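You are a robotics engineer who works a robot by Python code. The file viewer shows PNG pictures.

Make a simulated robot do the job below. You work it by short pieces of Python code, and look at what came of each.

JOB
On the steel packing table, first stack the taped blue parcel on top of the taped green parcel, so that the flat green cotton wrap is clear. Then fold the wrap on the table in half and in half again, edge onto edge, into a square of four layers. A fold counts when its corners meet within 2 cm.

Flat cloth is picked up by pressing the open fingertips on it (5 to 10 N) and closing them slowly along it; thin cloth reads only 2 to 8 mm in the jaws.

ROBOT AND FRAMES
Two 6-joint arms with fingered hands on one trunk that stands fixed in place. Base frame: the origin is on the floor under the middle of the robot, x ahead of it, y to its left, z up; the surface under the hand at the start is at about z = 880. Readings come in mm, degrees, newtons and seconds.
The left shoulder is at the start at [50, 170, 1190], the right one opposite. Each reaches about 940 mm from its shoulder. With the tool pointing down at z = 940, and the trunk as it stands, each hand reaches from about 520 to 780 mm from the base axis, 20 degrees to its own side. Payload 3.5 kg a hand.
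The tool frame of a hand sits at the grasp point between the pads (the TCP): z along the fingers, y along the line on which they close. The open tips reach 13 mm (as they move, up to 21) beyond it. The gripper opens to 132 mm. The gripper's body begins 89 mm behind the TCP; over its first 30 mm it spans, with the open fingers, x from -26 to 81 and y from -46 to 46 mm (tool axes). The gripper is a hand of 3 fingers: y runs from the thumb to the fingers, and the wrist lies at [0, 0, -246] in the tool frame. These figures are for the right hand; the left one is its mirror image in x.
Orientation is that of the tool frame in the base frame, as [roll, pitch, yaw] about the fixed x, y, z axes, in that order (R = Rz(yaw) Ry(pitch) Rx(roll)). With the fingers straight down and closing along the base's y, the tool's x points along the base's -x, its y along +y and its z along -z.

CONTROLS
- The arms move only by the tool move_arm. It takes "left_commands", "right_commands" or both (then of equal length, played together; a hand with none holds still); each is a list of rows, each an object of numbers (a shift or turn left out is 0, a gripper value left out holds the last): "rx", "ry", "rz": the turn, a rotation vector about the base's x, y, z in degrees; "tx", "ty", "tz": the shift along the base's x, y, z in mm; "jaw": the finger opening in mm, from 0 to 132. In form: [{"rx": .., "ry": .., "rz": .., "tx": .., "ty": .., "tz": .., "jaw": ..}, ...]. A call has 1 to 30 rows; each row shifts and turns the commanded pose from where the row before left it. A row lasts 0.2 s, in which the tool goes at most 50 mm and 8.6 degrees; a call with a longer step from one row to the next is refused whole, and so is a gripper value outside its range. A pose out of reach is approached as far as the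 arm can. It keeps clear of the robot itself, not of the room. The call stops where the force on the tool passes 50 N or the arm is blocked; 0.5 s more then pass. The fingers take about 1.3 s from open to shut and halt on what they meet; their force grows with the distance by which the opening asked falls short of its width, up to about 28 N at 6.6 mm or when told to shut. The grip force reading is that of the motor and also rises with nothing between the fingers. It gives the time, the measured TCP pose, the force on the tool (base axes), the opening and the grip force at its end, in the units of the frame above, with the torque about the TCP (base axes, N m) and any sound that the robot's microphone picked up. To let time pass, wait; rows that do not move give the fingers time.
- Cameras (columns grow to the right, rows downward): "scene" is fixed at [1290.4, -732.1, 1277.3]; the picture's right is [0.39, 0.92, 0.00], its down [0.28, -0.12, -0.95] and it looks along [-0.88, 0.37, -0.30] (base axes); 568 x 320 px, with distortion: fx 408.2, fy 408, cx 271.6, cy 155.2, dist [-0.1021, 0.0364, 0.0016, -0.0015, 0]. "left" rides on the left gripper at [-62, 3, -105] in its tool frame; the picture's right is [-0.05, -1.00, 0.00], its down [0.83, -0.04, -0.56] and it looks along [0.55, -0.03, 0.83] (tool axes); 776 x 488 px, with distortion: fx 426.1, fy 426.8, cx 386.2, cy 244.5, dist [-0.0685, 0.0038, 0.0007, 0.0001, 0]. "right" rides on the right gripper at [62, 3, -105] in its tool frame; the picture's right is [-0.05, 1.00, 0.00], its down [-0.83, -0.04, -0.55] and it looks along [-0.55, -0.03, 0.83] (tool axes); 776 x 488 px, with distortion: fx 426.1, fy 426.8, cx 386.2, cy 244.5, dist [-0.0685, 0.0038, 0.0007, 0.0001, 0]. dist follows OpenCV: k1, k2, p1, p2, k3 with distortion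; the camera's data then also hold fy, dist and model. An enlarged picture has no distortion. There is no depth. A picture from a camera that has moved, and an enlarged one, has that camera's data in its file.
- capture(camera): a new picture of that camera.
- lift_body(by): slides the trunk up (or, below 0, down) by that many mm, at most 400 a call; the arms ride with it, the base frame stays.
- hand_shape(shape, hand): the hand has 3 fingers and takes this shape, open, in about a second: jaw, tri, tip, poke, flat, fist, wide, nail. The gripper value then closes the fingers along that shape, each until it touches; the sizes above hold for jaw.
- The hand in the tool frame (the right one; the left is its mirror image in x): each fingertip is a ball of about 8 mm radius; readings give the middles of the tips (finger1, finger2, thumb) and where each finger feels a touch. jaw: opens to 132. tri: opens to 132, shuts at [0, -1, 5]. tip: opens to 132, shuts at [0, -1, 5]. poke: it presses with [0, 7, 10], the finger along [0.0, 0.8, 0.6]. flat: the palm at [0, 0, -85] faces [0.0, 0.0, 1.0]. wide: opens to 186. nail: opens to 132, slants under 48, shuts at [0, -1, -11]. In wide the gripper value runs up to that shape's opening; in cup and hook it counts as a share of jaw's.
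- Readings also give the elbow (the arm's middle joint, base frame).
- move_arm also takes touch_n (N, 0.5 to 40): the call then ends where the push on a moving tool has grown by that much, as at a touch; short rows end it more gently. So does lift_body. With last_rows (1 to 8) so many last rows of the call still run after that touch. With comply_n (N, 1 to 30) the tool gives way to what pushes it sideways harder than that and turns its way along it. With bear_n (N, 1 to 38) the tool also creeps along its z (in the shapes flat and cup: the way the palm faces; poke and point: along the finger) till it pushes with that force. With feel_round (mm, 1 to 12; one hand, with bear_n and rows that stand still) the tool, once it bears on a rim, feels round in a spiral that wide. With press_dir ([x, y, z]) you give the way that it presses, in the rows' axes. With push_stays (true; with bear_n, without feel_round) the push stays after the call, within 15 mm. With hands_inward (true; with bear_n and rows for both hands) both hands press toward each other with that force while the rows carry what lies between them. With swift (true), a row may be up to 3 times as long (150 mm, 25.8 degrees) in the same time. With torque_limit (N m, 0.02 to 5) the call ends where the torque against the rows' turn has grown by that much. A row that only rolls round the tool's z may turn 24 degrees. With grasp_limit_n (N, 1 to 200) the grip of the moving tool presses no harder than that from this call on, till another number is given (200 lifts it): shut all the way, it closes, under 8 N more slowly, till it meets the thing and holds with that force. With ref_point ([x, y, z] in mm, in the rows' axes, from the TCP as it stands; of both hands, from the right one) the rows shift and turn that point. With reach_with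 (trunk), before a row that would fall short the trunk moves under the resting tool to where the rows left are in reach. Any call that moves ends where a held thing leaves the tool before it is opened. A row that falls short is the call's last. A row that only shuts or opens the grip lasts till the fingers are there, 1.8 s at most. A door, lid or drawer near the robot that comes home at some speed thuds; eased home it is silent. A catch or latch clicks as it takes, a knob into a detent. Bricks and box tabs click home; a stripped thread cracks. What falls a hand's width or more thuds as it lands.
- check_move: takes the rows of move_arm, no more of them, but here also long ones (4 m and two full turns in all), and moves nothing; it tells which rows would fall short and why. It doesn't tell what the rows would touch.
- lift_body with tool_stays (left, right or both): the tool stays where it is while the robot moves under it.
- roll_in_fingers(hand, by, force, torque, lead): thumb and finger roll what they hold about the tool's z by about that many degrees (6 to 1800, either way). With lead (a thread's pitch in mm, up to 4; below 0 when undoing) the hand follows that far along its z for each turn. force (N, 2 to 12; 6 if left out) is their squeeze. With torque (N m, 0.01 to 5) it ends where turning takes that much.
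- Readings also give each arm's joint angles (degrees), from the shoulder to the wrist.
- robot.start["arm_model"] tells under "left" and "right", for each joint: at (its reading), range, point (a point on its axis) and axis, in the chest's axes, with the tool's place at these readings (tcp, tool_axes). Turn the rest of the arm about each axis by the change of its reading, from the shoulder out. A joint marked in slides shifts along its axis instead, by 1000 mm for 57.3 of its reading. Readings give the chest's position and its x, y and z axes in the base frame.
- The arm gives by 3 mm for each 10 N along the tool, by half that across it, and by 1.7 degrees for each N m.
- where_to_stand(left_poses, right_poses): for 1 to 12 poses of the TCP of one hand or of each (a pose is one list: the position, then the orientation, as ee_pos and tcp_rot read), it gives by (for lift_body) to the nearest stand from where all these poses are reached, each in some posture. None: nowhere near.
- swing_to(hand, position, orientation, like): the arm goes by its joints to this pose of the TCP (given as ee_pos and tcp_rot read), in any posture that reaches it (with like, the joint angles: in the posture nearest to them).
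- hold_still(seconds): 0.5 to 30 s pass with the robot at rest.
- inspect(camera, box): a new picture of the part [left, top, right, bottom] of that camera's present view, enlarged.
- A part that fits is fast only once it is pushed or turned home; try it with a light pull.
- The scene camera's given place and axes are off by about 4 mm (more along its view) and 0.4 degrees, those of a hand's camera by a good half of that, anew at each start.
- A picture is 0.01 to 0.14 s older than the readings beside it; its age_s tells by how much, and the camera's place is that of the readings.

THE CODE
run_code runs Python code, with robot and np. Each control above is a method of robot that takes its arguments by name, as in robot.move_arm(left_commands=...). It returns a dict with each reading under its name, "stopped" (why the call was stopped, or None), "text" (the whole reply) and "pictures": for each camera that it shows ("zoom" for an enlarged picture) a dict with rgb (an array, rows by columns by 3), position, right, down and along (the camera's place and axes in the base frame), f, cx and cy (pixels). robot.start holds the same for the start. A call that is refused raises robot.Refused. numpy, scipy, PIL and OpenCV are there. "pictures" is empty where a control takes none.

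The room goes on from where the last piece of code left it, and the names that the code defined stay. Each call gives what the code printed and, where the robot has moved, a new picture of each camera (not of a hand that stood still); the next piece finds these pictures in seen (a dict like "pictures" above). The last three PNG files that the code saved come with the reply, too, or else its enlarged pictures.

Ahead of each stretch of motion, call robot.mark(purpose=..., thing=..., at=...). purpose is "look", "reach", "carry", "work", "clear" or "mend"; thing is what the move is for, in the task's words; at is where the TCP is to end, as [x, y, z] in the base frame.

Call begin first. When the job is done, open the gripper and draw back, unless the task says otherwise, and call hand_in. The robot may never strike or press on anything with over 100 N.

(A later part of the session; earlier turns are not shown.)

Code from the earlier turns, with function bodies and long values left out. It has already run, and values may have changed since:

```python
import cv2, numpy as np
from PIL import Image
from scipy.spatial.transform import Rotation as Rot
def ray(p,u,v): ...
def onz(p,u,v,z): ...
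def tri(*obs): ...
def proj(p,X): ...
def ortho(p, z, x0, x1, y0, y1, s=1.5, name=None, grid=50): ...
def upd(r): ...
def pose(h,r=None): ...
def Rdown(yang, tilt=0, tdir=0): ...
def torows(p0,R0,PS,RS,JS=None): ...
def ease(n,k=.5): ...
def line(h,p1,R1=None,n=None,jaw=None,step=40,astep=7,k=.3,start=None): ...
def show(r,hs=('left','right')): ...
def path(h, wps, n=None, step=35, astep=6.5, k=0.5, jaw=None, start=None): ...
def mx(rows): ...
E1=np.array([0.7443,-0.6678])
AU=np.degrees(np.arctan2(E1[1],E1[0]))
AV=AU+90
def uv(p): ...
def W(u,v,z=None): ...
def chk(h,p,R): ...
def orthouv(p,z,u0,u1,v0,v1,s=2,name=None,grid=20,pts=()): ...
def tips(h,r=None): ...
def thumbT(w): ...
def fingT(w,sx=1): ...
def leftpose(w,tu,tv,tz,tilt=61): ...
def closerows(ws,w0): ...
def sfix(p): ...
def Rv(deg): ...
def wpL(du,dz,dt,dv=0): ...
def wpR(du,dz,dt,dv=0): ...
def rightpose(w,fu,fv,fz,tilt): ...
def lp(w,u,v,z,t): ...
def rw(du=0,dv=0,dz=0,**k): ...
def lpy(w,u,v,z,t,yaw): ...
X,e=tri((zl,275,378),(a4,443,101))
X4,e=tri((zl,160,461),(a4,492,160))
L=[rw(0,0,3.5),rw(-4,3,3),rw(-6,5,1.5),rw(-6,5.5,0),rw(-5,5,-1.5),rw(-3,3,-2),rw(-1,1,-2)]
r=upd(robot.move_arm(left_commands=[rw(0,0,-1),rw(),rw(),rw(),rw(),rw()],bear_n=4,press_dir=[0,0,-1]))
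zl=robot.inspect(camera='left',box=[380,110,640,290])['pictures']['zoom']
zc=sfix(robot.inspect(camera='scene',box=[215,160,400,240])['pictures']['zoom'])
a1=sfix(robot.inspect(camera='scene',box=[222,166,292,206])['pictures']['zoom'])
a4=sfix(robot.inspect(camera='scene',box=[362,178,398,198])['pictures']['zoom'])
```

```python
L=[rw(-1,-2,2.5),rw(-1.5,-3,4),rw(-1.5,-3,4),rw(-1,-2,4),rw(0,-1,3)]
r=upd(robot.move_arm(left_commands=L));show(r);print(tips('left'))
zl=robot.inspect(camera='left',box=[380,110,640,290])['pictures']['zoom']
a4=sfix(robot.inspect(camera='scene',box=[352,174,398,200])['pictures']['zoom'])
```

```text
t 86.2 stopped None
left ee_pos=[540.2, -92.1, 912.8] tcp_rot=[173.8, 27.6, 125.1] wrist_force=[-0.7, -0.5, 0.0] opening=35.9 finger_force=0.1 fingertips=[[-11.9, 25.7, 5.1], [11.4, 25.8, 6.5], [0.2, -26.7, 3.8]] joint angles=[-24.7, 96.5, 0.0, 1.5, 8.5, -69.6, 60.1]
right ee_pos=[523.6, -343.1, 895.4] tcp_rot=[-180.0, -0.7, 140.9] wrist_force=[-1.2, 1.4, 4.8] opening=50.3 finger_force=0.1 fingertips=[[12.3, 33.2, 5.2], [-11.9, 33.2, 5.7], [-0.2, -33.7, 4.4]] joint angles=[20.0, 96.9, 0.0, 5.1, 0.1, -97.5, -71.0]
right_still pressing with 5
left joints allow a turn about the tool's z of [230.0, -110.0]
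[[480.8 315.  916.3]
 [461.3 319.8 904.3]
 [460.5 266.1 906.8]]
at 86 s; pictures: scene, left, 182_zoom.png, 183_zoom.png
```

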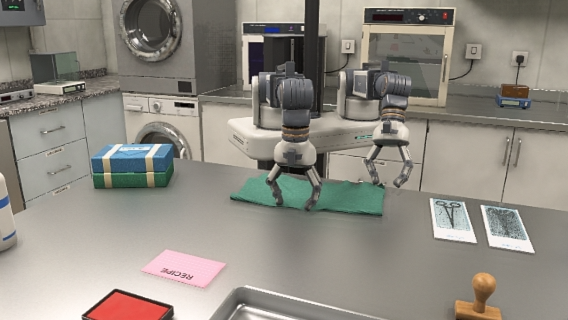

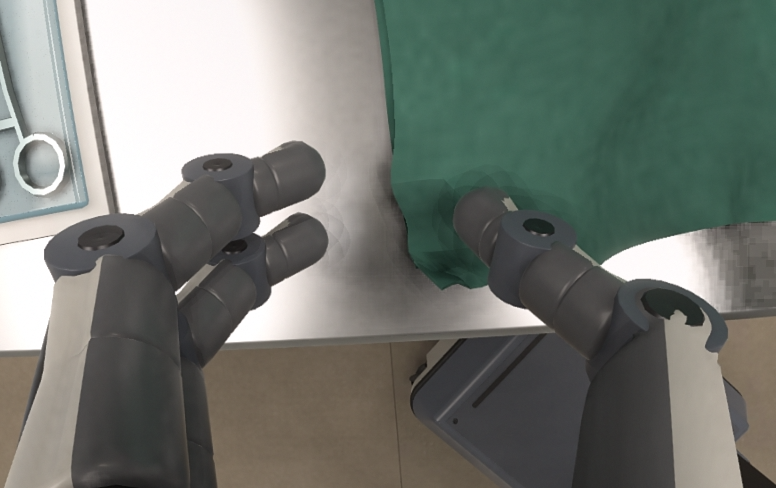

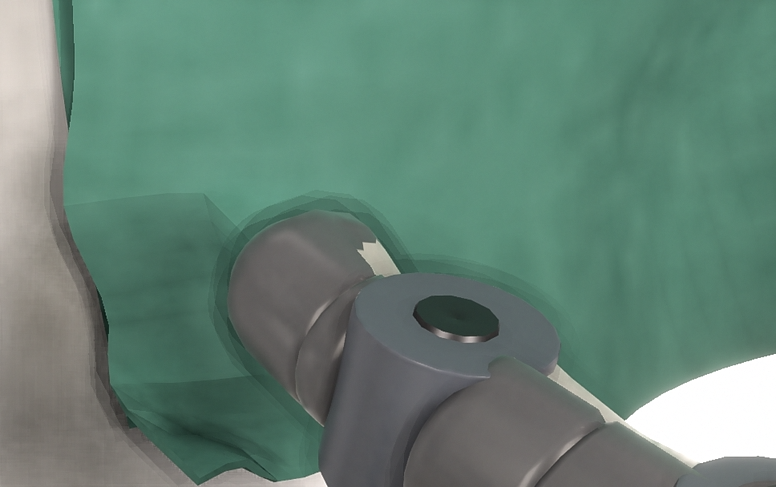

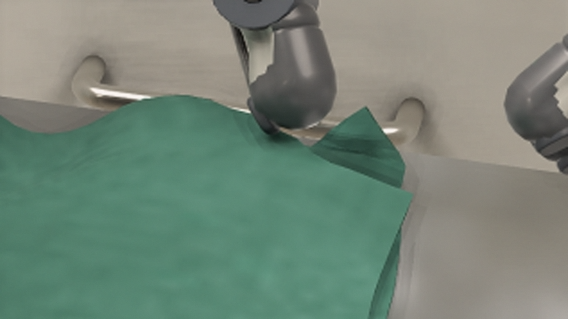

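```python
robot.mark(purpose='clear',thing='green cotton wrap',at=list(map(float,W(470,275,960))))
L=path('left',[(W(462,288,935),Rdown(AV,25,AU)),(W(470,272,962),Rdown(AV,22,AU))],n=6)
pR,RRn=pose('right');q=uv(pR)
Rr=[rw(0,0,2),rw(0,0,4),rw(-2,2,6),rw(-3,3,8),rw(-3,3,8),rw(-2,2,4)]
t=robot.check_move(left_commands=L,right_commands=Rr)['text'];print(t.split('\n')[0],mx(L))
if t.startswith('every row'):
    r=upd(robot.move_arm(left_commands=L,right_commands=Rr));show(r)
    P12=dict(seen)
    zc=sfix(robot.inspect(camera='scene',box=[215,160,400,240])['pictures']['zoom'])
    a4=sfix(robot.inspect(camera='scene',box=[355,176,397,200])['pictures']['zoom'])
    pl=robot.capture(camera='left')['pictures']['left'];c=proj(pl,W(460,275,885))[0];print(c)
    zl=robot.inspect(camera='left',box=[int(c[0]-90),int(c[1]-70),int(c[0]+110),int(c[1]+56)])['pictures']['zoom']
    Image.fromarray(zc['rgb']).resize((1136,638),Image.LANCZOS).save('o4.png');Image.fromarray(zl['rgb']).save('o5.png');Image.fromarray(a4['rgb']).resize((1136,638),Image.LANCZOS).save('o6.png')
```

```text
every row is in reach (6, np.float64(16.23241684378876), np.float64(3.7411156711072437))
t 88.6 stopped None
left ee_pos=[532.2, -112.3, 960.3] tcp_rot=[179.7, 21.9, 138.0] wrist_force=[0.1, -0.2, 1.3] opening=35.9 finger_force=0.1 fingertips=[[-11.9, 25.7, 5.1], [11.4, 25.8, 6.5], [0.2, -26.7, 3.8]] joint angles=[-28.3, 103.1, 0.0, 3.5, 4.9, -81.8, 76.5]
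right ee_pos=[523.3, -328.8, 924.0] tcp_rot=[-179.7, -0.5, 141.0] wrist_force=[-0.3, -0.5, 0.5] opening=50.7 finger_force=0.1 fingertips=[[12.3, 33.2, 5.2], [-11.9, 33.2, 5.7], [0.5, -34.6, 3.8]] joint angles=[18.5, 100.3, 0.0, 5.1, -0.1, -100.9, -69.5]
left joints allow a turn about the tool's z of [240.0, -90.0]
right joints allow a turn about the tool's z of [240.0, -100.0]
[375.  220.8]
at 89 s; pictures: scene, right, left, o4.png, o5.png, o6.png
```

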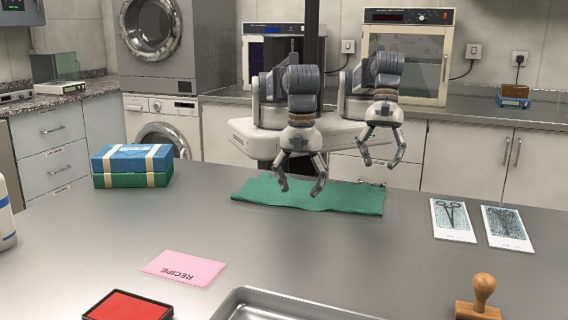

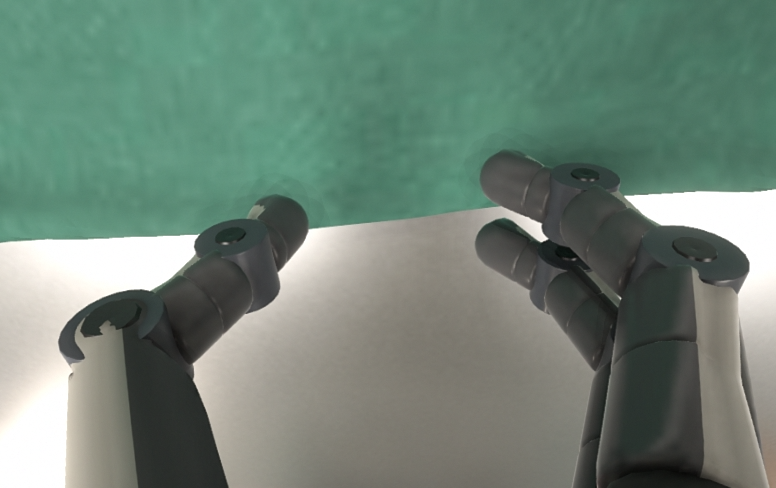

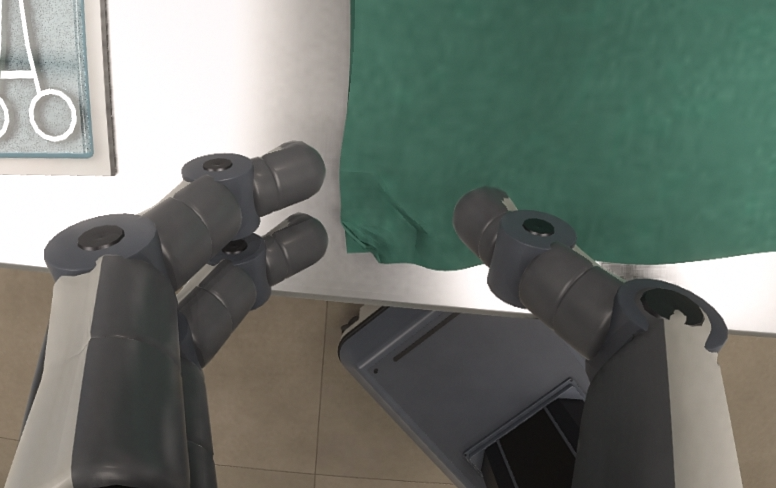

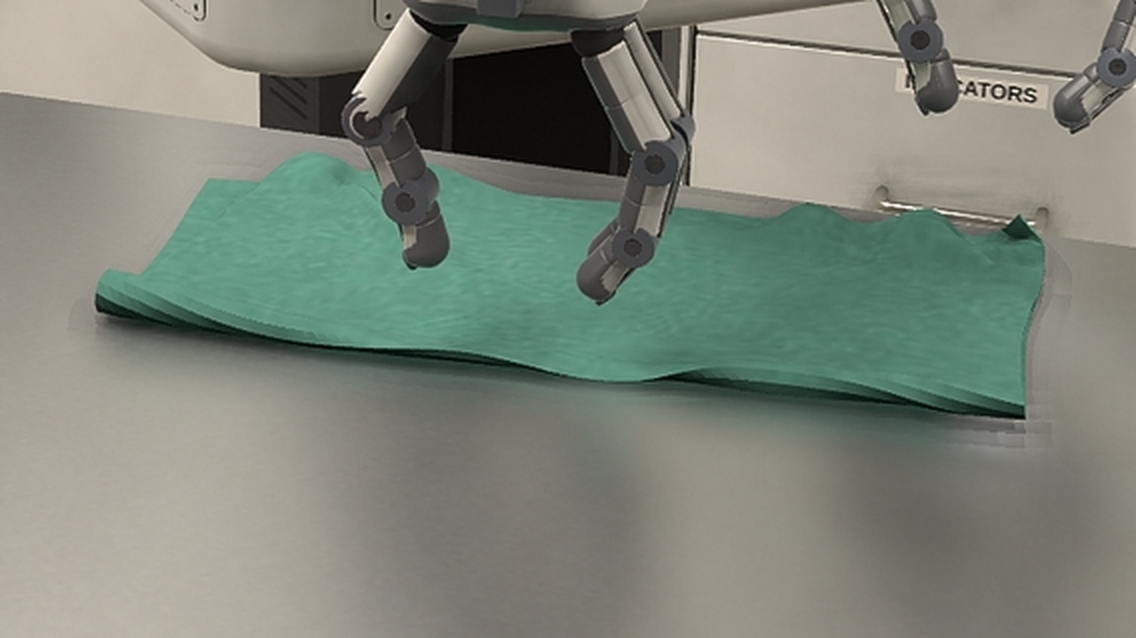

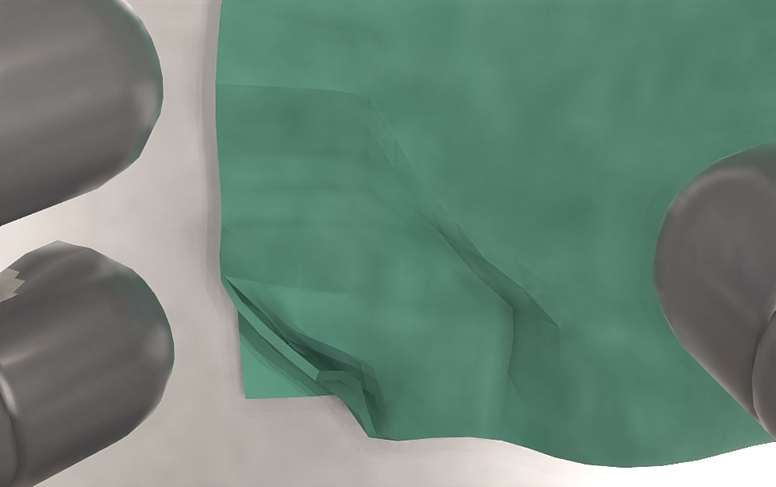

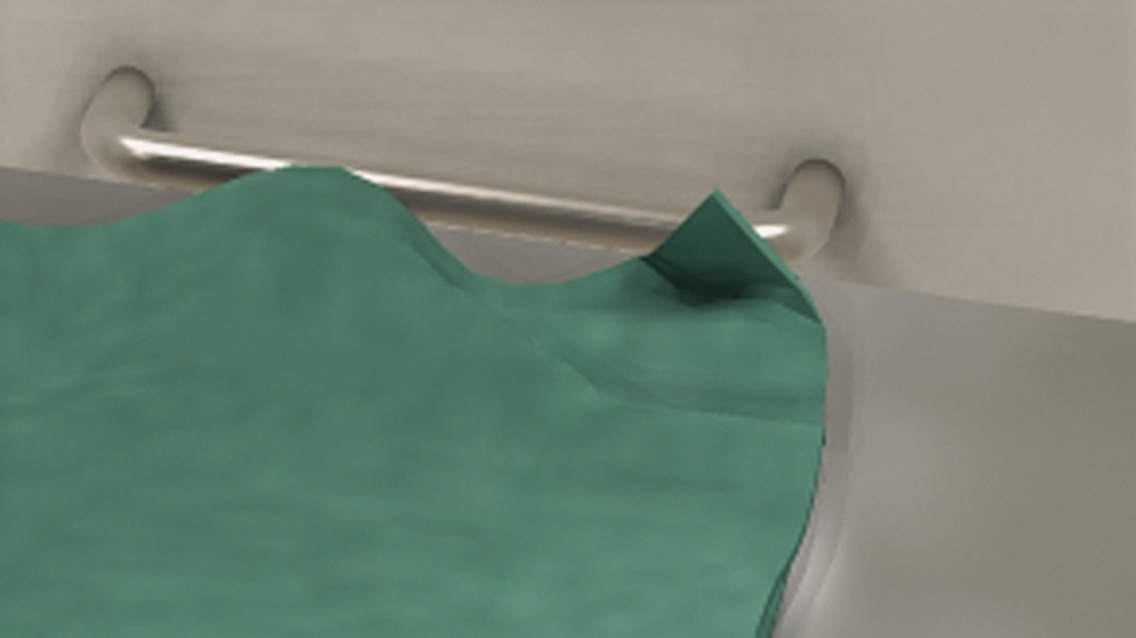

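```python
X,e=tri((zl,320,372),(a4,358,95));print('tip',uv(X),e)
X2,e=tri((zl,222,276),(a4,412,162));print('e2',uv(X2),e)
X3,e=tri((zl,374,436),(a4,320,128));print('e1',uv(X3),e)
print('C',uv(onz(zl,245,398,880.7)))
print('table edge',[uv(onz(pl,*q,880)) for q in[(20,265),(330,301),(770,334)]])
robot.mark(purpose='mend',thing='upright corner tip of the green cotton wrap',at=list(map(float,W(440,310,898))))
r=upd(robot.hand_shape(shape='jaw',hand='left'))
r=upd(robot.hand_shape(shape='jaw',hand='right'));show(r)
```

```text
tip [450.8 278.1 898.7] [0.1, 0.1]
e2 [459.9 289.9 890. ] [0.5, 0.5]
e1 [440.6 271.2 887.1] [0.4, 0.4]
C [443.1 287.9 880.7]
table edge [array([429. , 454.8, 880. ]), array([418. , 295.6, 880. ]), array([407.5,  56.4, 880. ])]
t 90.4 stopped None
left ee_pos=[532.2, -112.3, 960.6] tcp_rot=[179.7, 21.9, 138.0] wrist_force=[-1.3, -0.3, 0.1] opening=132.1 finger_force=0.1 fingertips=[[-12.3, 74.1, 4.3], [12.0, 74.0, 6.8], [0.1, -74.4, 4.0]] joint angles=[-28.3, 103.1, 0.0, 3.5, 4.9, -81.9, 76.5]
right ee_pos=[523.3, -328.8, 924.0] tcp_rot=[-179.7, -0.5, 141.0] wrist_force=[0.3, -0.6, 0.5] opening=126.4 finger_force=0.0 fingertips=[[12.0, 73.5, 5.3], [-12.2, 72.8, 6.1], [0.2, -73.9, 5.5]] joint angles=[18.5, 100.3, 0.0, 5.1, -0.1, -100.9, -69.5]
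at 90 s; pictures: scene, right, left
```

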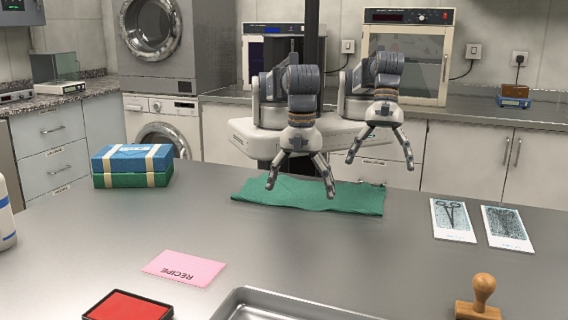

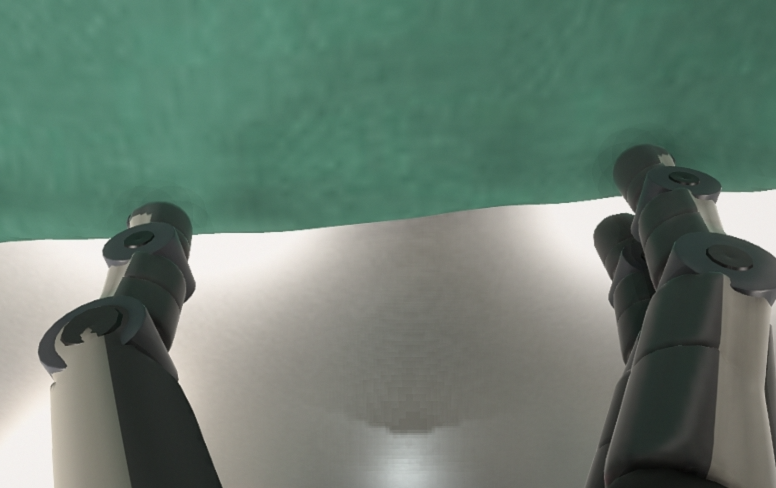

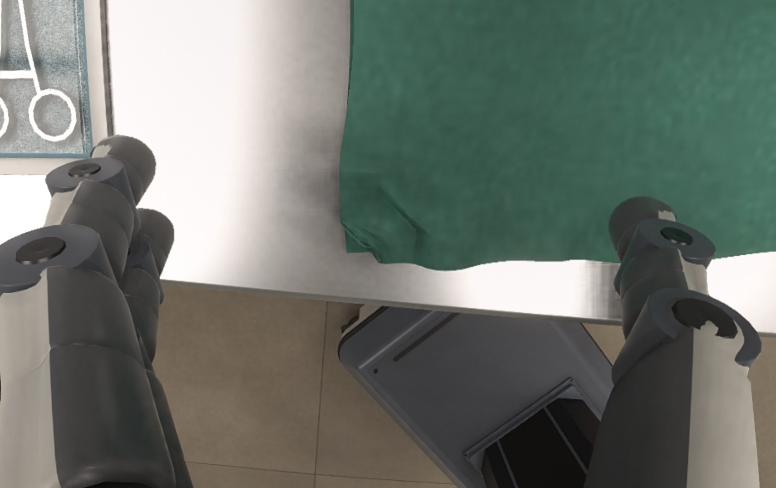

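```python
Rj=Rot.from_rotvec(np.r_[E1,0]*np.radians(8))*Rdown(AV,8,AU)
def tp(u,v,z,w=36,R=None):
    R=R or Rj; return W(u,v,z)-R.apply(thumbT(w)),R
print(uv(tp(0,0,0)[0]+Rj.apply(fingT(36))))
L=path('left',[tp(462,262,930),tp(459.5,269,904)],n=8,jaw=[110,90,70,50,36,36,36,36])
t=robot.check_move(left_commands=L)['text'];print(t.split('\n')[0],mx(L))
if t.startswith('every row'):
    r=upd(robot.move_arm(left_commands=L));show(r,['left']);T=tips('left');print(T)
    a4=sfix(robot.inspect(camera='scene',box=[355,170,403,198])['pictures']['zoom'])
```

```text
[-11.2  53.8   5.1]
every row is in reach (8, np.float64(13.160844501043256), np.float64(3.3078238046731654))
t 93.1 stopped None
left ee_pos=[539.1, -87.9, 914.0] tcp_rot=[172.4, 7.7, 136.8] wrist_force=[0.1, -0.2, 0.0] opening=35.2 finger_force=0.0 fingertips=[[-12.0, 25.9, 4.9], [12.0, 26.5, 6.1], [-0.5, -26.9, 4.1]] joint angles=[-30.4, 98.4, 0.0, 5.5, -5.7, -89.0, 77.4]
left joints allow a turn about the tool's z of [250.0, -90.0]
[[472.6 320.6 914.2]
 [449.  321.9 909.9]
 [460.9 268.4 906.5]]
at 93 s; pictures: scene, right, left, 197_zoom.png
```

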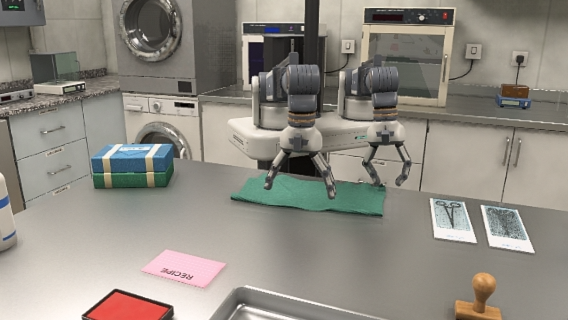

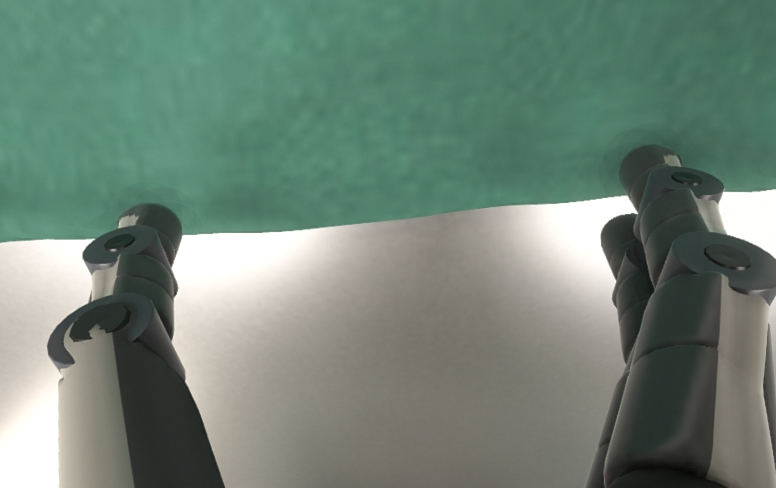

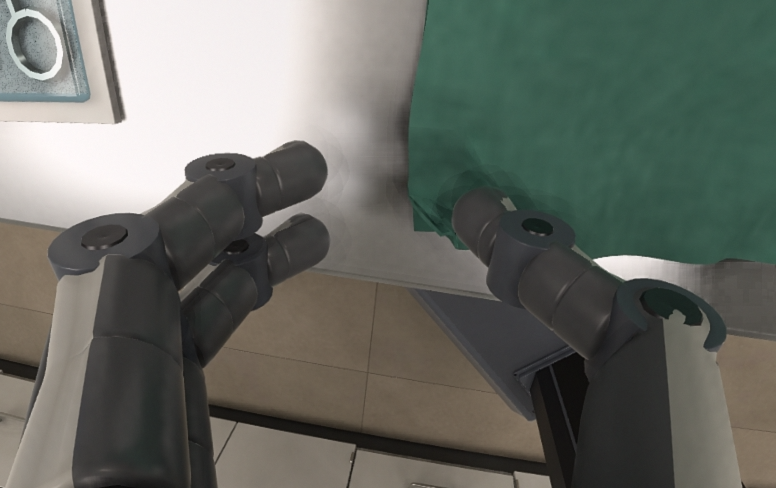

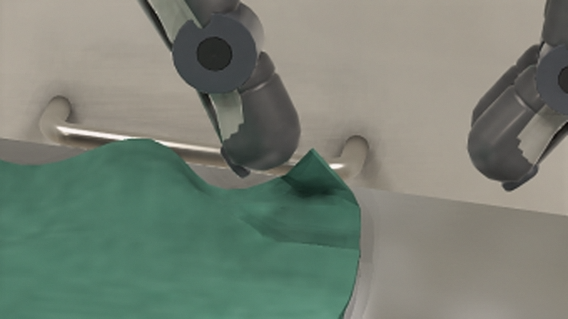

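```python
L=[rw(-4,4,-1.5),rw(-4,4,-1),rw(-4,4,-1.5),rw(-3.5,3.5,-2),rw(-2.5,2.5,-2.5),rw(-1,1,-2.5),rw(0,0,-1.5)]
r=upd(robot.move_arm(left_commands=L));show(r,['left']);print(tips('left'))
a4=sfix(robot.inspect(camera='scene',box=[355,170,403,198])['pictures']['zoom'])
zl=robot.inspect(camera='left',box=[380,130,620,290])['pictures']['zoom']
```

```text
t 94.9 stopped None
left ee_pos=[537.1, -60.1, 901.8] tcp_rot=[172.4, 7.7, 136.8] wrist_force=[-0.1, 0.7, -0.5] opening=35.1 finger_force=0.0 fingertips=[[-12.0, 25.9, 4.9], [12.0, 26.5, 6.1], [-0.5, -26.9, 4.1]] joint angles=[-27.7, 97.2, 0.0, 4.6, -5.3, -87.6, 74.9]
left joints allow a turn about the tool's z of [240.0, -90.0]
[[452.6 340.  902. ]
 [429.  341.3 897.7]
 [440.8 287.8 894.3]]
at 95 s; pictures: scene, left, 200_zoom.png, 201_zoom.png
```

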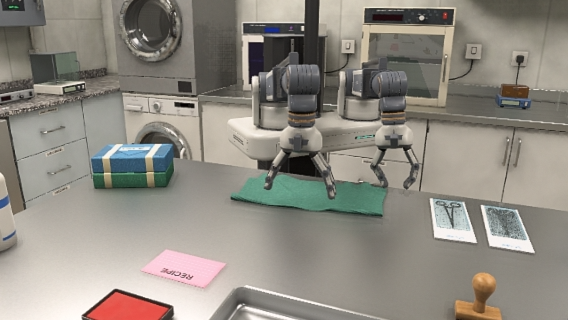

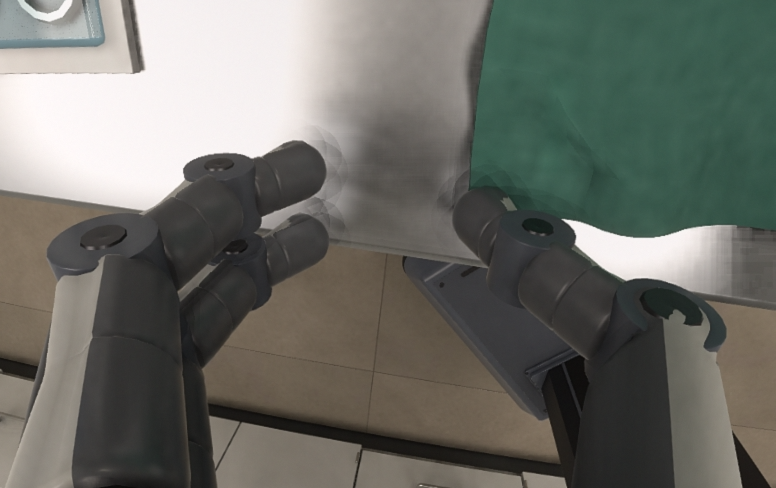

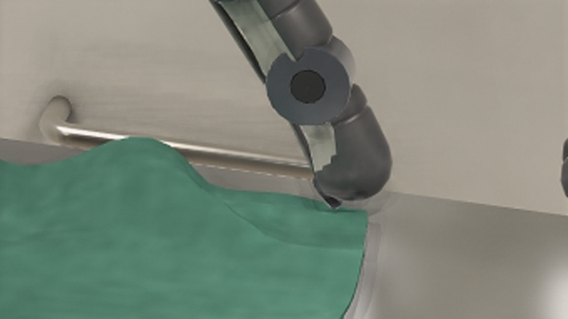

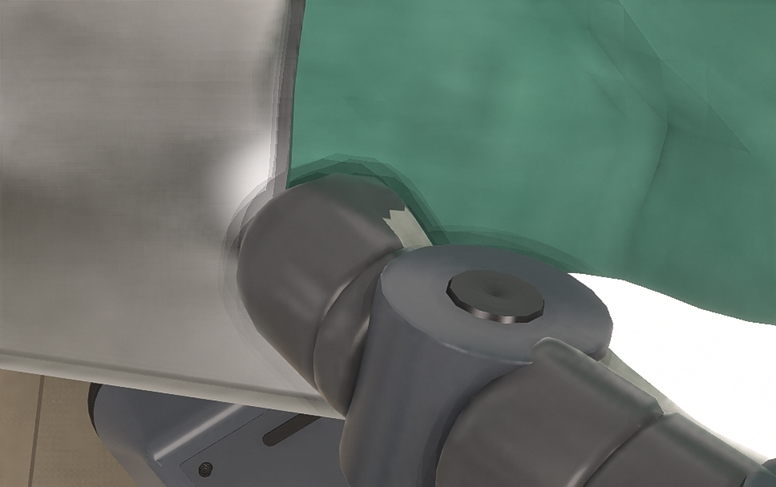

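```python
r=upd(robot.move_arm(left_commands=[rw(0,0,-1),rw(),rw(),rw(),rw(),rw()],bear_n=2,press_dir=[0,0,-1]));show(r,['left']);print(tips('left'))
r=upd(robot.move_arm(left_commands=[rw(0,-0.5,3),rw(0,-1,6),rw(1,-2,10),rw(3,-4,12),rw(3,-4,8)]));show(r,['left']);print(tips('left'))
a4=sfix(robot.inspect(camera='scene',box=[355,174,403,202])['pictures']['zoom'])
pl=seen['left'] if False else robot.capture(camera='left')['pictures']['left'];c=proj(pl,W(455,280,885))[0];print(c)
zl=robot.inspect(camera='left',box=[int(c[0]-100),int(c[1]-70),int(c[0]+100),int(c[1]+56)])['pictures']['zoom']
```

```text
t 96.5 stopped None
left ee_pos=[537.5, -60.1, 899.3] tcp_rot=[172.5, 7.9, 136.8] wrist_force=[0.7, 0.4, 2.7] opening=35.2 finger_force=0.0 fingertips=[[-12.0, 25.9, 4.9], [12.0, 26.5, 6.1], [-0.5, -26.9, 4.1]] joint angles=[-27.8, 96.9, 0.0, 4.6, -5.2, -87.3, 75.0]
left_mean force [0.34, 0.11, 1.52]
right_mean force [-0.12, -0.05, -0.15]
left joints allow a turn about the tool's z of [240.0, -90.0]
[[452.9 340.2 899.5]
 [429.3 341.5 895.1]
 [441.1 288.  891.9]]
t 98.0 stopped None
left ee_pos=[534.8, -71.7, 936.4] tcp_rot=[172.4, 7.9, 136.8] wrist_force=[0.3, 0.6, 0.4] opening=36.3 finger_force=0.1 fingertips=[[-12.0, 25.9, 4.9], [12.0, 26.5, 6.1], [-0.5, -26.9, 4.1]] joint angles=[-29.1, 101.1, 0.0, 5.1, -5.5, -91.6, 75.9]
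left joints allow a turn about the tool's z of [240.0, -90.0]
[[458.6 329.8 936.6]
 [435.  331.1 932.2]
 [446.9 277.6 928.9]]
[462.1 157.8]
at 98 s; pictures: scene, left, 205_zoom.png, 207_zoom.png
```

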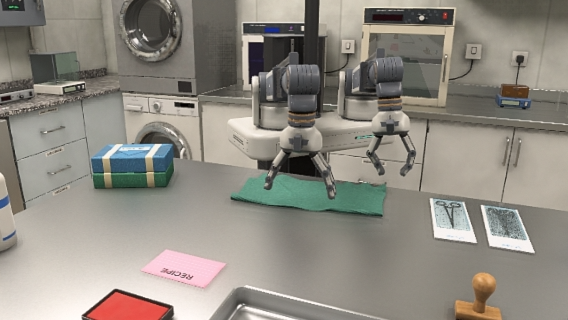

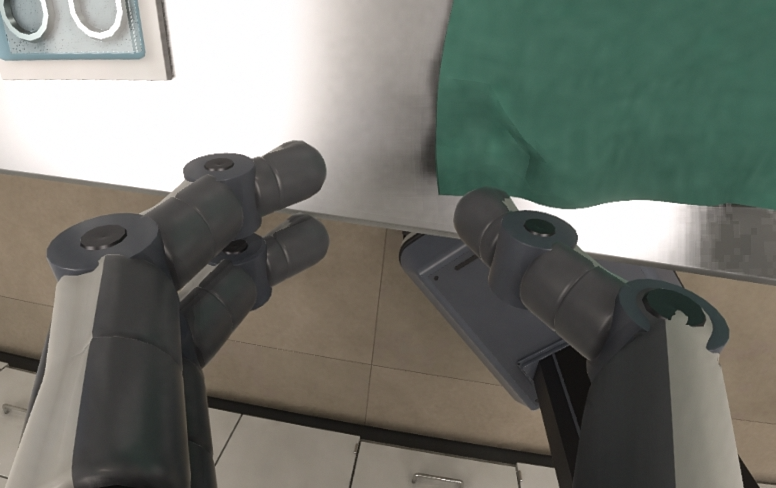

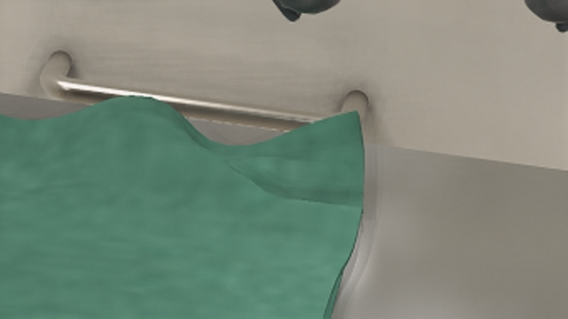

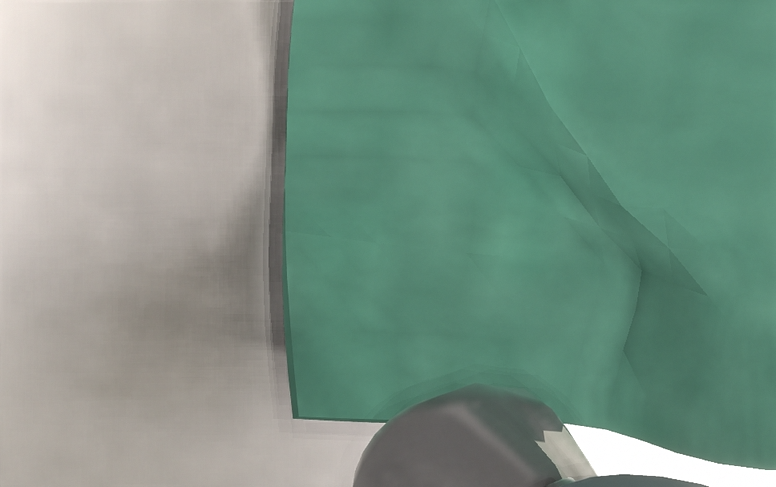

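```python
X,e=tri((zl,298,415),(a4,357,112));print('tip',uv(X),e)
print('C if on table',uv(onz(zl,293,418,880.7)))
zc=sfix(robot.inspect(camera='scene',box=[215,160,400,240])['pictures']['zoom'])
a1=sfix(robot.inspect(camera='scene',box=[225,168,289,204])['pictures']['zoom'])
orthouv(zc,883,400,700,-120,330,s=2.5,name='o4.png')
Image.fromarray(a1['rgb']).resize((1136,638),Image.LANCZOS).save('o5.png');Image.fromarray(zc['rgb']).resize((1136,638),Image.LANCZOS).save('o6.png')
```

```text
tip [443.2 287.2 895.1] [0.1, 0.1]
C if on table [438.  287.3 880.7]
at 98 s; pictures: o4.png, o5.png, o6.png
```

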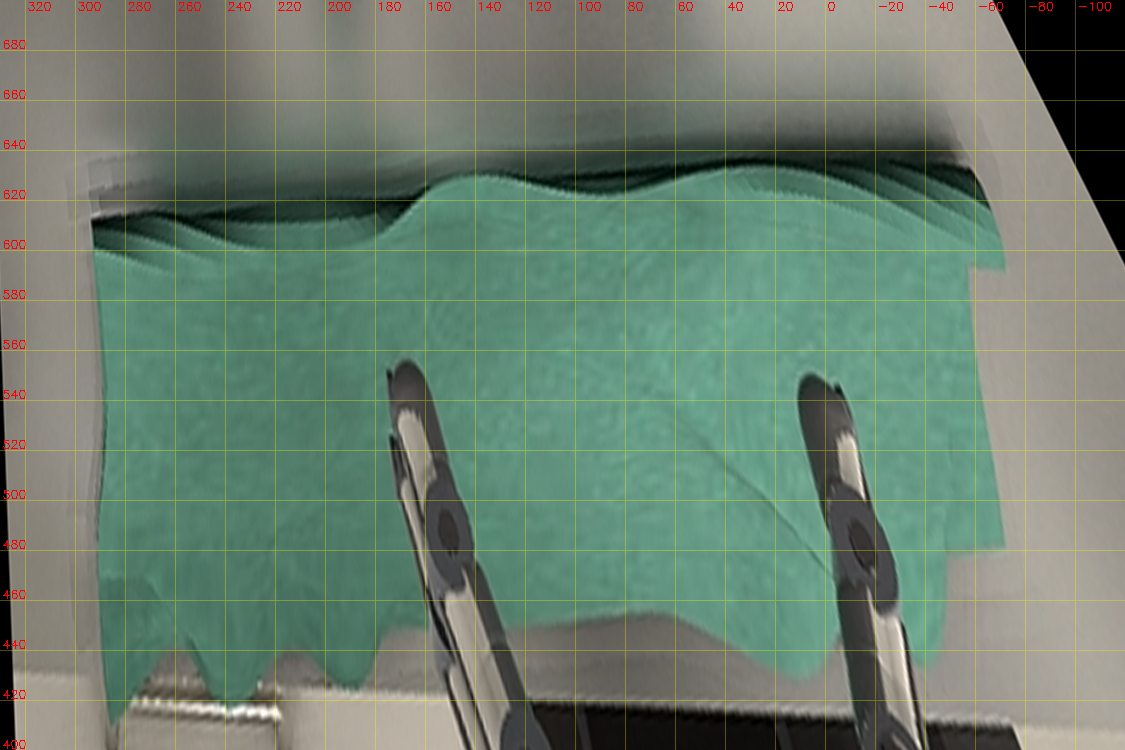

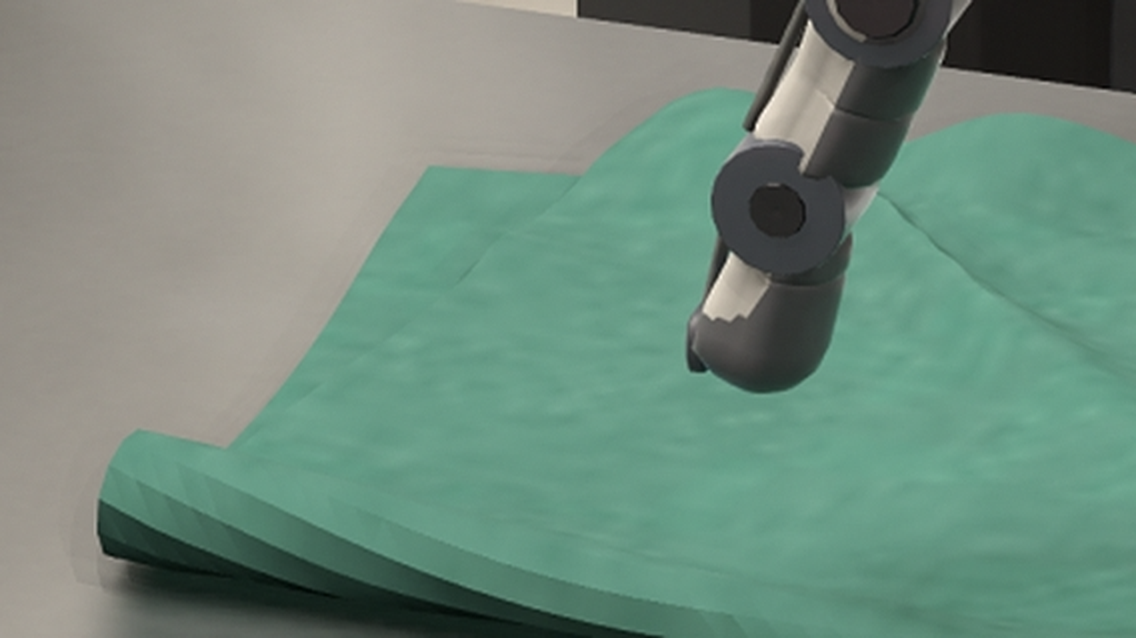

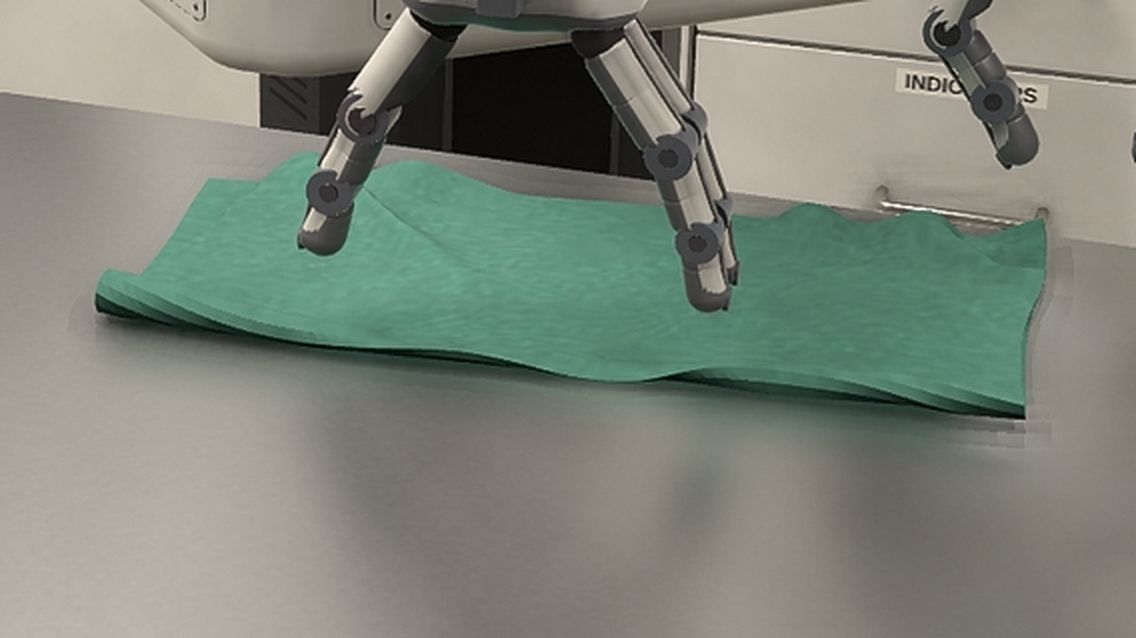

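```python
RjL=Rot.from_rotvec(np.r_[E1,0]*np.radians(4))*Rdown(AV,3,AU)
RjR=Rot.from_rotvec(np.r_[E1,0]*np.radians(4))*Rdown(AV,15,AU+180)
def thT(w): return np.array([0,-(w/2+8.8),4.5])
def tq(u,v,z,w,R): return W(u,v,z)-R.apply(thT(w)),R
n=10
L=path('left',[tq(454,276,922,120,RjL),tq(454,276,897,120,RjL)],n=n,jaw=[50,65,80,95,110,120,120,120,120,120])
pr_=tq(500,-30,922,126,RjR);print(uv(pr_[0]))
Rr=path('right',[(W(560,75,935),Rdown(AV+1,5,AU+180)),pr_],n=n,jaw=126)
t=robot.check_move(left_commands=L,right_commands=Rr)['text'];print(t.split('\n')[0],mx(L),mx(Rr))
```

```text
[501.1  41.3 931.3]
every row is in reach (10, np.float64(9.385304139254941), np.float64(1.2467166629243038)) (10, np.float64(15.978389741285367), np.float64(2.5481144687484654))
at 98 s; pictures: scene
```

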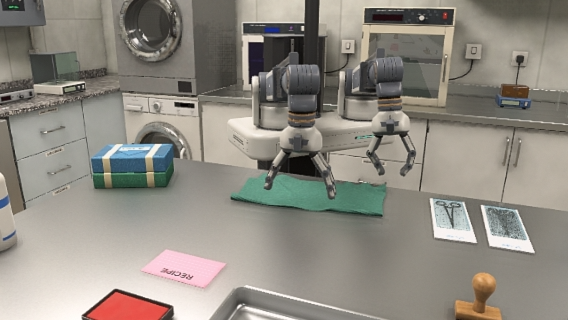

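```python
robot.mark(purpose='mend',thing='top layer of the green cotton wrap, to even its corners',at=list(map(float,pr_[0])))
r=upd(robot.move_arm(left_commands=L,right_commands=Rr));show(r);print(tips('left'));print(tips('right'))
P13=dict(seen);pr=robot.capture(camera='right')['pictures']['right']
c=proj(pr,W(490,-45,885))[0];print(c)
zr=robot.inspect(camera='right',box=[max(0,int(c[0]-150)),max(0,int(c[1]-110)),max(0,int(c[0]-150))+350,max(0,int(c[1]-110))+220])['pictures']['zoom']
r=upd(robot.move_arm(left_commands=[rw(0,0,-2.5),rw(0,0,-1.5),rw(),rw()],bear_n=3,press_dir=[0,0,-1],push_stays=True));show(r,['left']);print(tips('left'))
```

```text
t 100.4 stopped None
left ee_pos=[567.0, -48.9, 906.5] tcp_rot=[175.9, 3.2, 138.1] wrist_force=[0.7, 0.1, 0.2] opening=119.2 finger_force=0.1 fingertips=[[-11.8, 68.2, 5.1], [12.5, 66.4, 5.4], [-0.1, -68.6, 3.7]] joint angles=[-24.3, 97.6, 0.0, 7.3, -3.0, -93.2, 72.2]
right ee_pos=[402.0, -305.5, 933.2] tcp_rot=[175.5, -14.7, 139.4] wrist_force=[-0.9, 0.4, 0.7] opening=125.5 finger_force=0.1 fingertips=[[11.8, 71.2, 5.5], [-11.9, 70.2, 5.2], [-0.1, -71.8, 3.5]] joint angles=[26.2, 101.9, 0.0, 1.1, 8.9, -114.9, -72.1]
left joints allow a turn about the tool's z of [240.0, -100.0]
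right joints allow a turn about the tool's z of [240.0, -100.0]
[[466.5 410.6 906.9]
 [442.2 408.9 905.2]
 [455.3 274.1 897.9]]
[[490.2 112.2 936.3]
 [513.2 111.7 930.5]
 [502.6 -30.3 924.4]]
[153.9 173.5]
t 101.4 stopped None
left ee_pos=[567.2, -48.7, 900.0] tcp_rot=[175.9, 3.1, 138.0] wrist_force=[-0.5, 0.3, 1.3] opening=119.2 finger_force=0.1 fingertips=[[-11.8, 68.2, 5.1], [12.5, 66.4, 5.4], [-0.1, -68.6, 3.7]] joint angles=[-24.2, 96.8, 0.0, 7.2, -3.0, -92.4, 72.2]
left_mean force [-0.08, -0.6, 0.58]
left_still pressing with 3
right_mean force [0.19, 0.25, -0.03]
left joints allow a turn about the tool's z of [240.0, -100.0]
[[466.6 410.9 900.4]
 [442.4 409.2 898.7]
 [455.1 274.4 891.4]]
at 101 s; pictures: scene, right, left, 215_zoom.png
```

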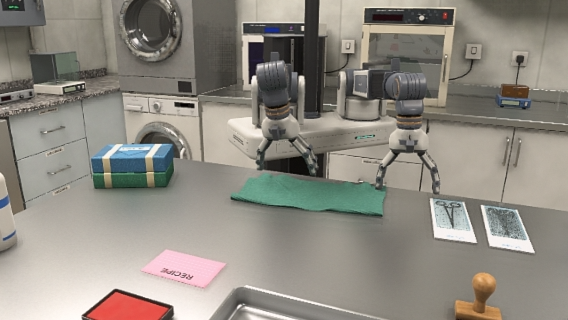

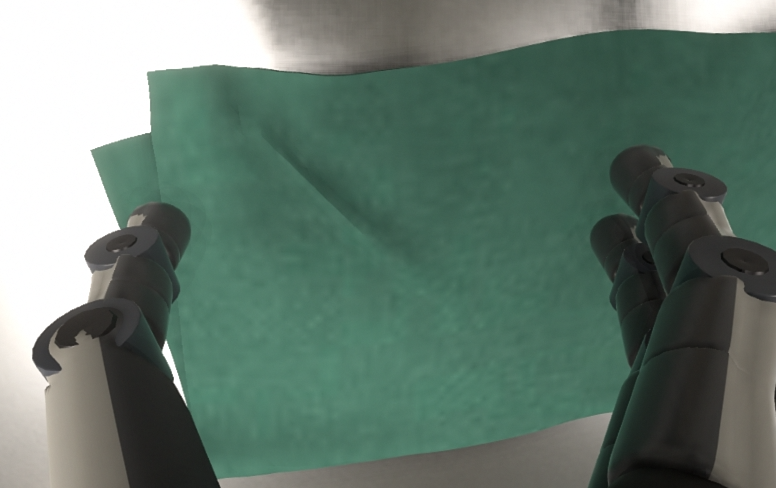

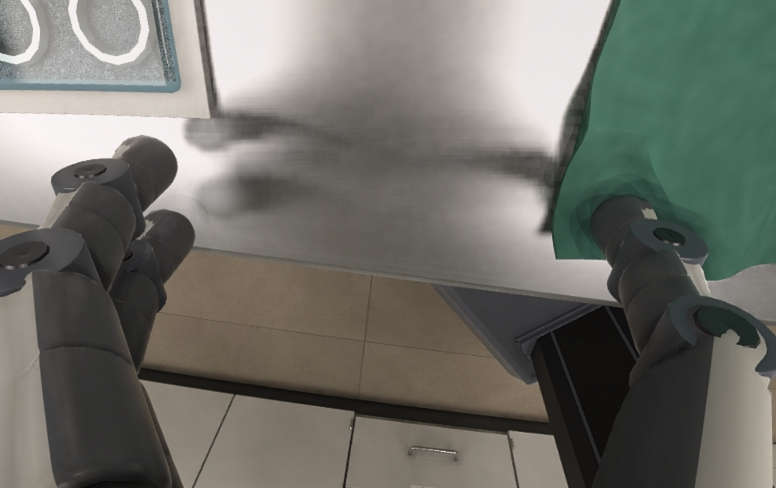

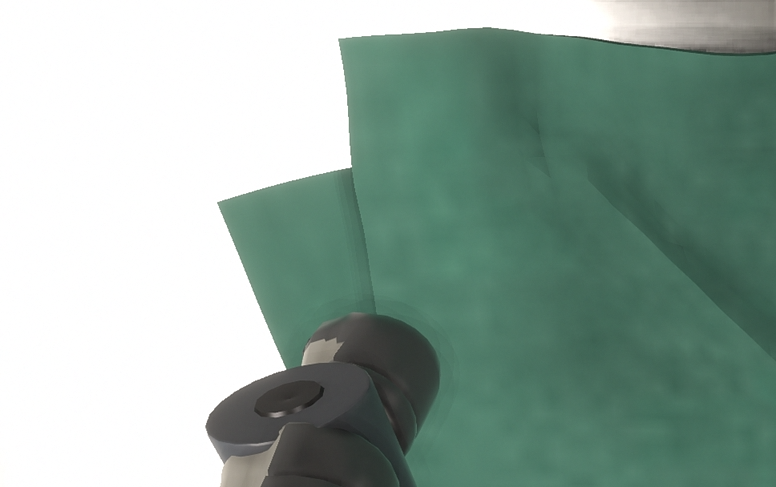

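```python
a1=sfix(robot.inspect(camera='scene',box=[228,166,292,202])['pictures']['zoom'])
print('D',uv(onz(zr,218,203,880.7)),'A at 883',uv(onz(zr,339,39,883)),'A at 890',uv(onz(zr,339,39,890)))
for z in (883,887,891): print(z,proj(a1,onz(zr,339,39,z))*2)
orthouv(pr,883,420,680,-100,160,s=3.5,name='o4.png')
Image.fromarray(a1['rgb']).resize((1136,638),Image.LANCZOS).save('o5.png')
```

```text
D [479.8 -70.2 880.7] A at 883 [453.2 -41.2 883. ] A at 890 [453.8 -38.  890. ]
883 [[625.6 162.1]]
887 [[635.6 140.2]]
891 [[645.7 118.2]]
at 101 s; pictures: o4.png, o5.png
```

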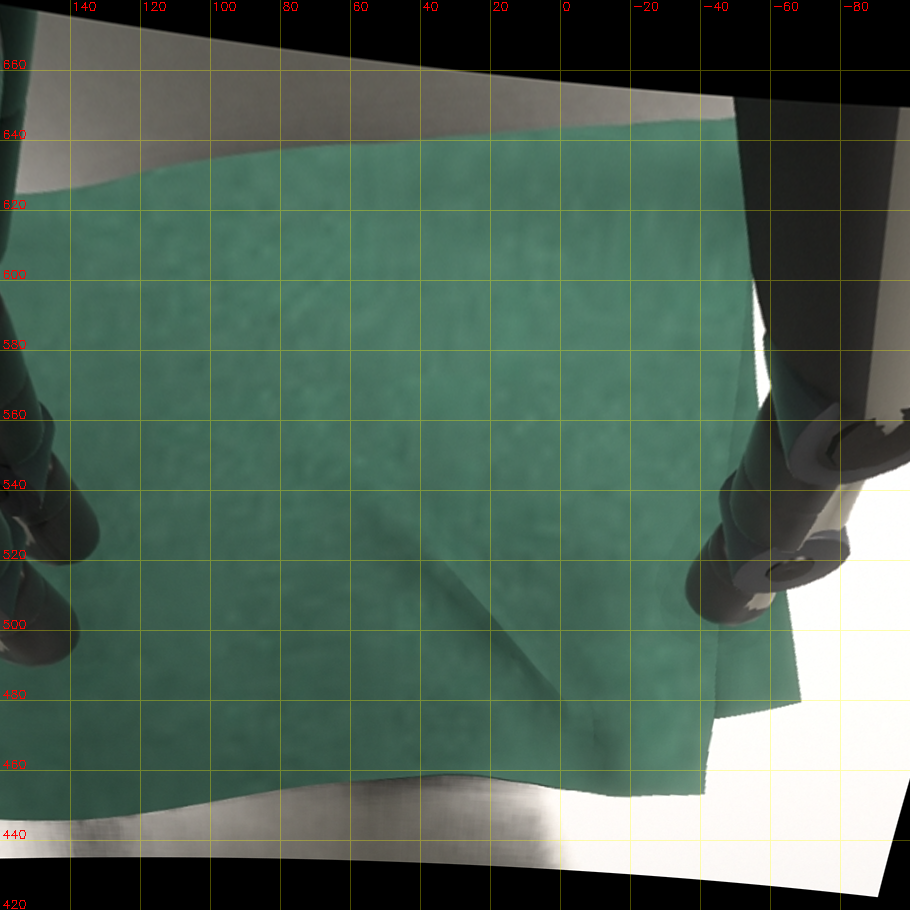

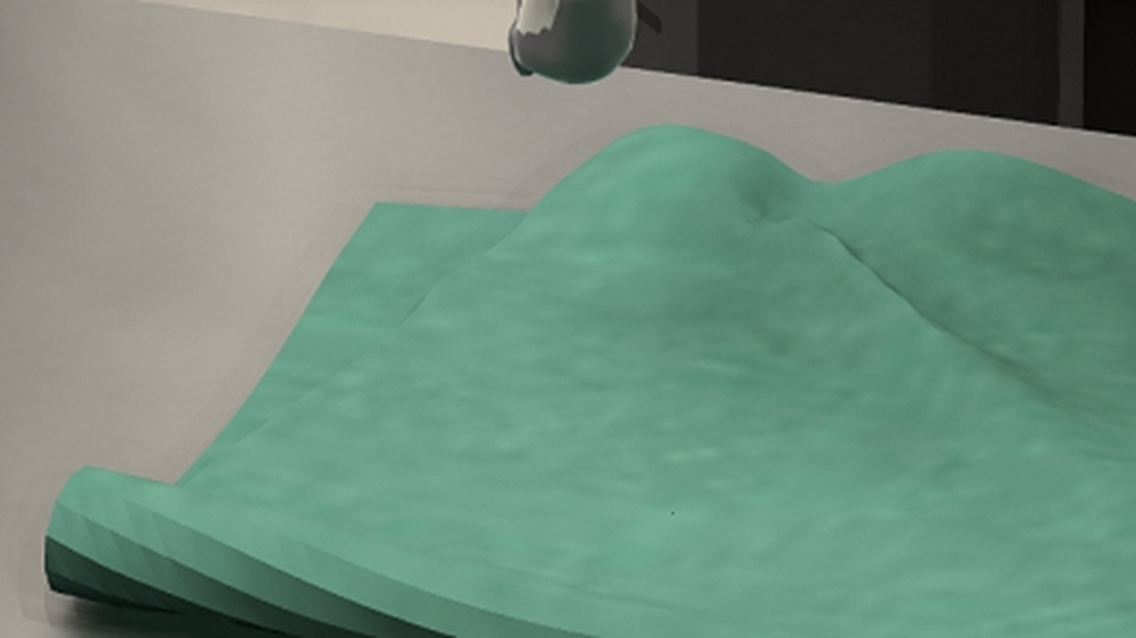

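```python
r=upd(robot.lift_body(by=110,tool_stays='both'));show(r);print(r['chest position']);print(tips('left'));print(tips('right'))
RjR=Rot.from_rotvec(np.r_[E1,0]*np.radians(3))*Rdown(AV,25,AU+180)
Rr=path('right',[tq(468,-33,910,126,RjR),tq(460.5,-33,896,126,RjR)],n=6)
print(robot.check_move(right_commands=Rr+[rw(0,0,-7),rw(18,-28,0)])['text'])
```

```text
t 103.8 stopped None
left ee_pos=[566.7, -49.8, 899.6] tcp_rot=[175.9, 3.0, 138.1] wrist_force=[1.4, -0.1, 3.5] opening=119.2 finger_force=0.1 fingertips=[[-11.8, 68.2, 5.1], [12.5, 66.4, 5.4], [-0.1, -68.6, 3.7]] joint angles=[-24.3, 85.2, 0.0, 7.2, -3.0, -81.1, 72.8]
right ee_pos=[402.4, -305.6, 933.0] tcp_rot=[175.5, -14.9, 139.3] wrist_force=[0.0, 0.5, -0.3] opening=125.5 finger_force=0.1 fingertips=[[11.8, 71.2, 5.5], [-11.9, 70.2, 5.2], [-0.1, -71.8, 3.5]] joint angles=[26.2, 87.4, 0.0, 0.6, 8.2, -100.5, -74.4]
left_still pressing with 3
[1.1, -0.6, 1190.8]
[[466.8 409.8 900. ]
 [442.6 408.  898.3]
 [455.6 273.2 891. ]]
[[490.7 112.4 936.1]
 [513.7 111.9 930.3]
 [502.8 -30.1 924.2]]
every row is in reach
right fingertips at the last pose, as now bent (base frame): [[401.0, -250.0, 901.0], [417.0, -265.0, 890.0], [314.0, -364.0, 890.0]]
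at 104 s; pictures: scene
```

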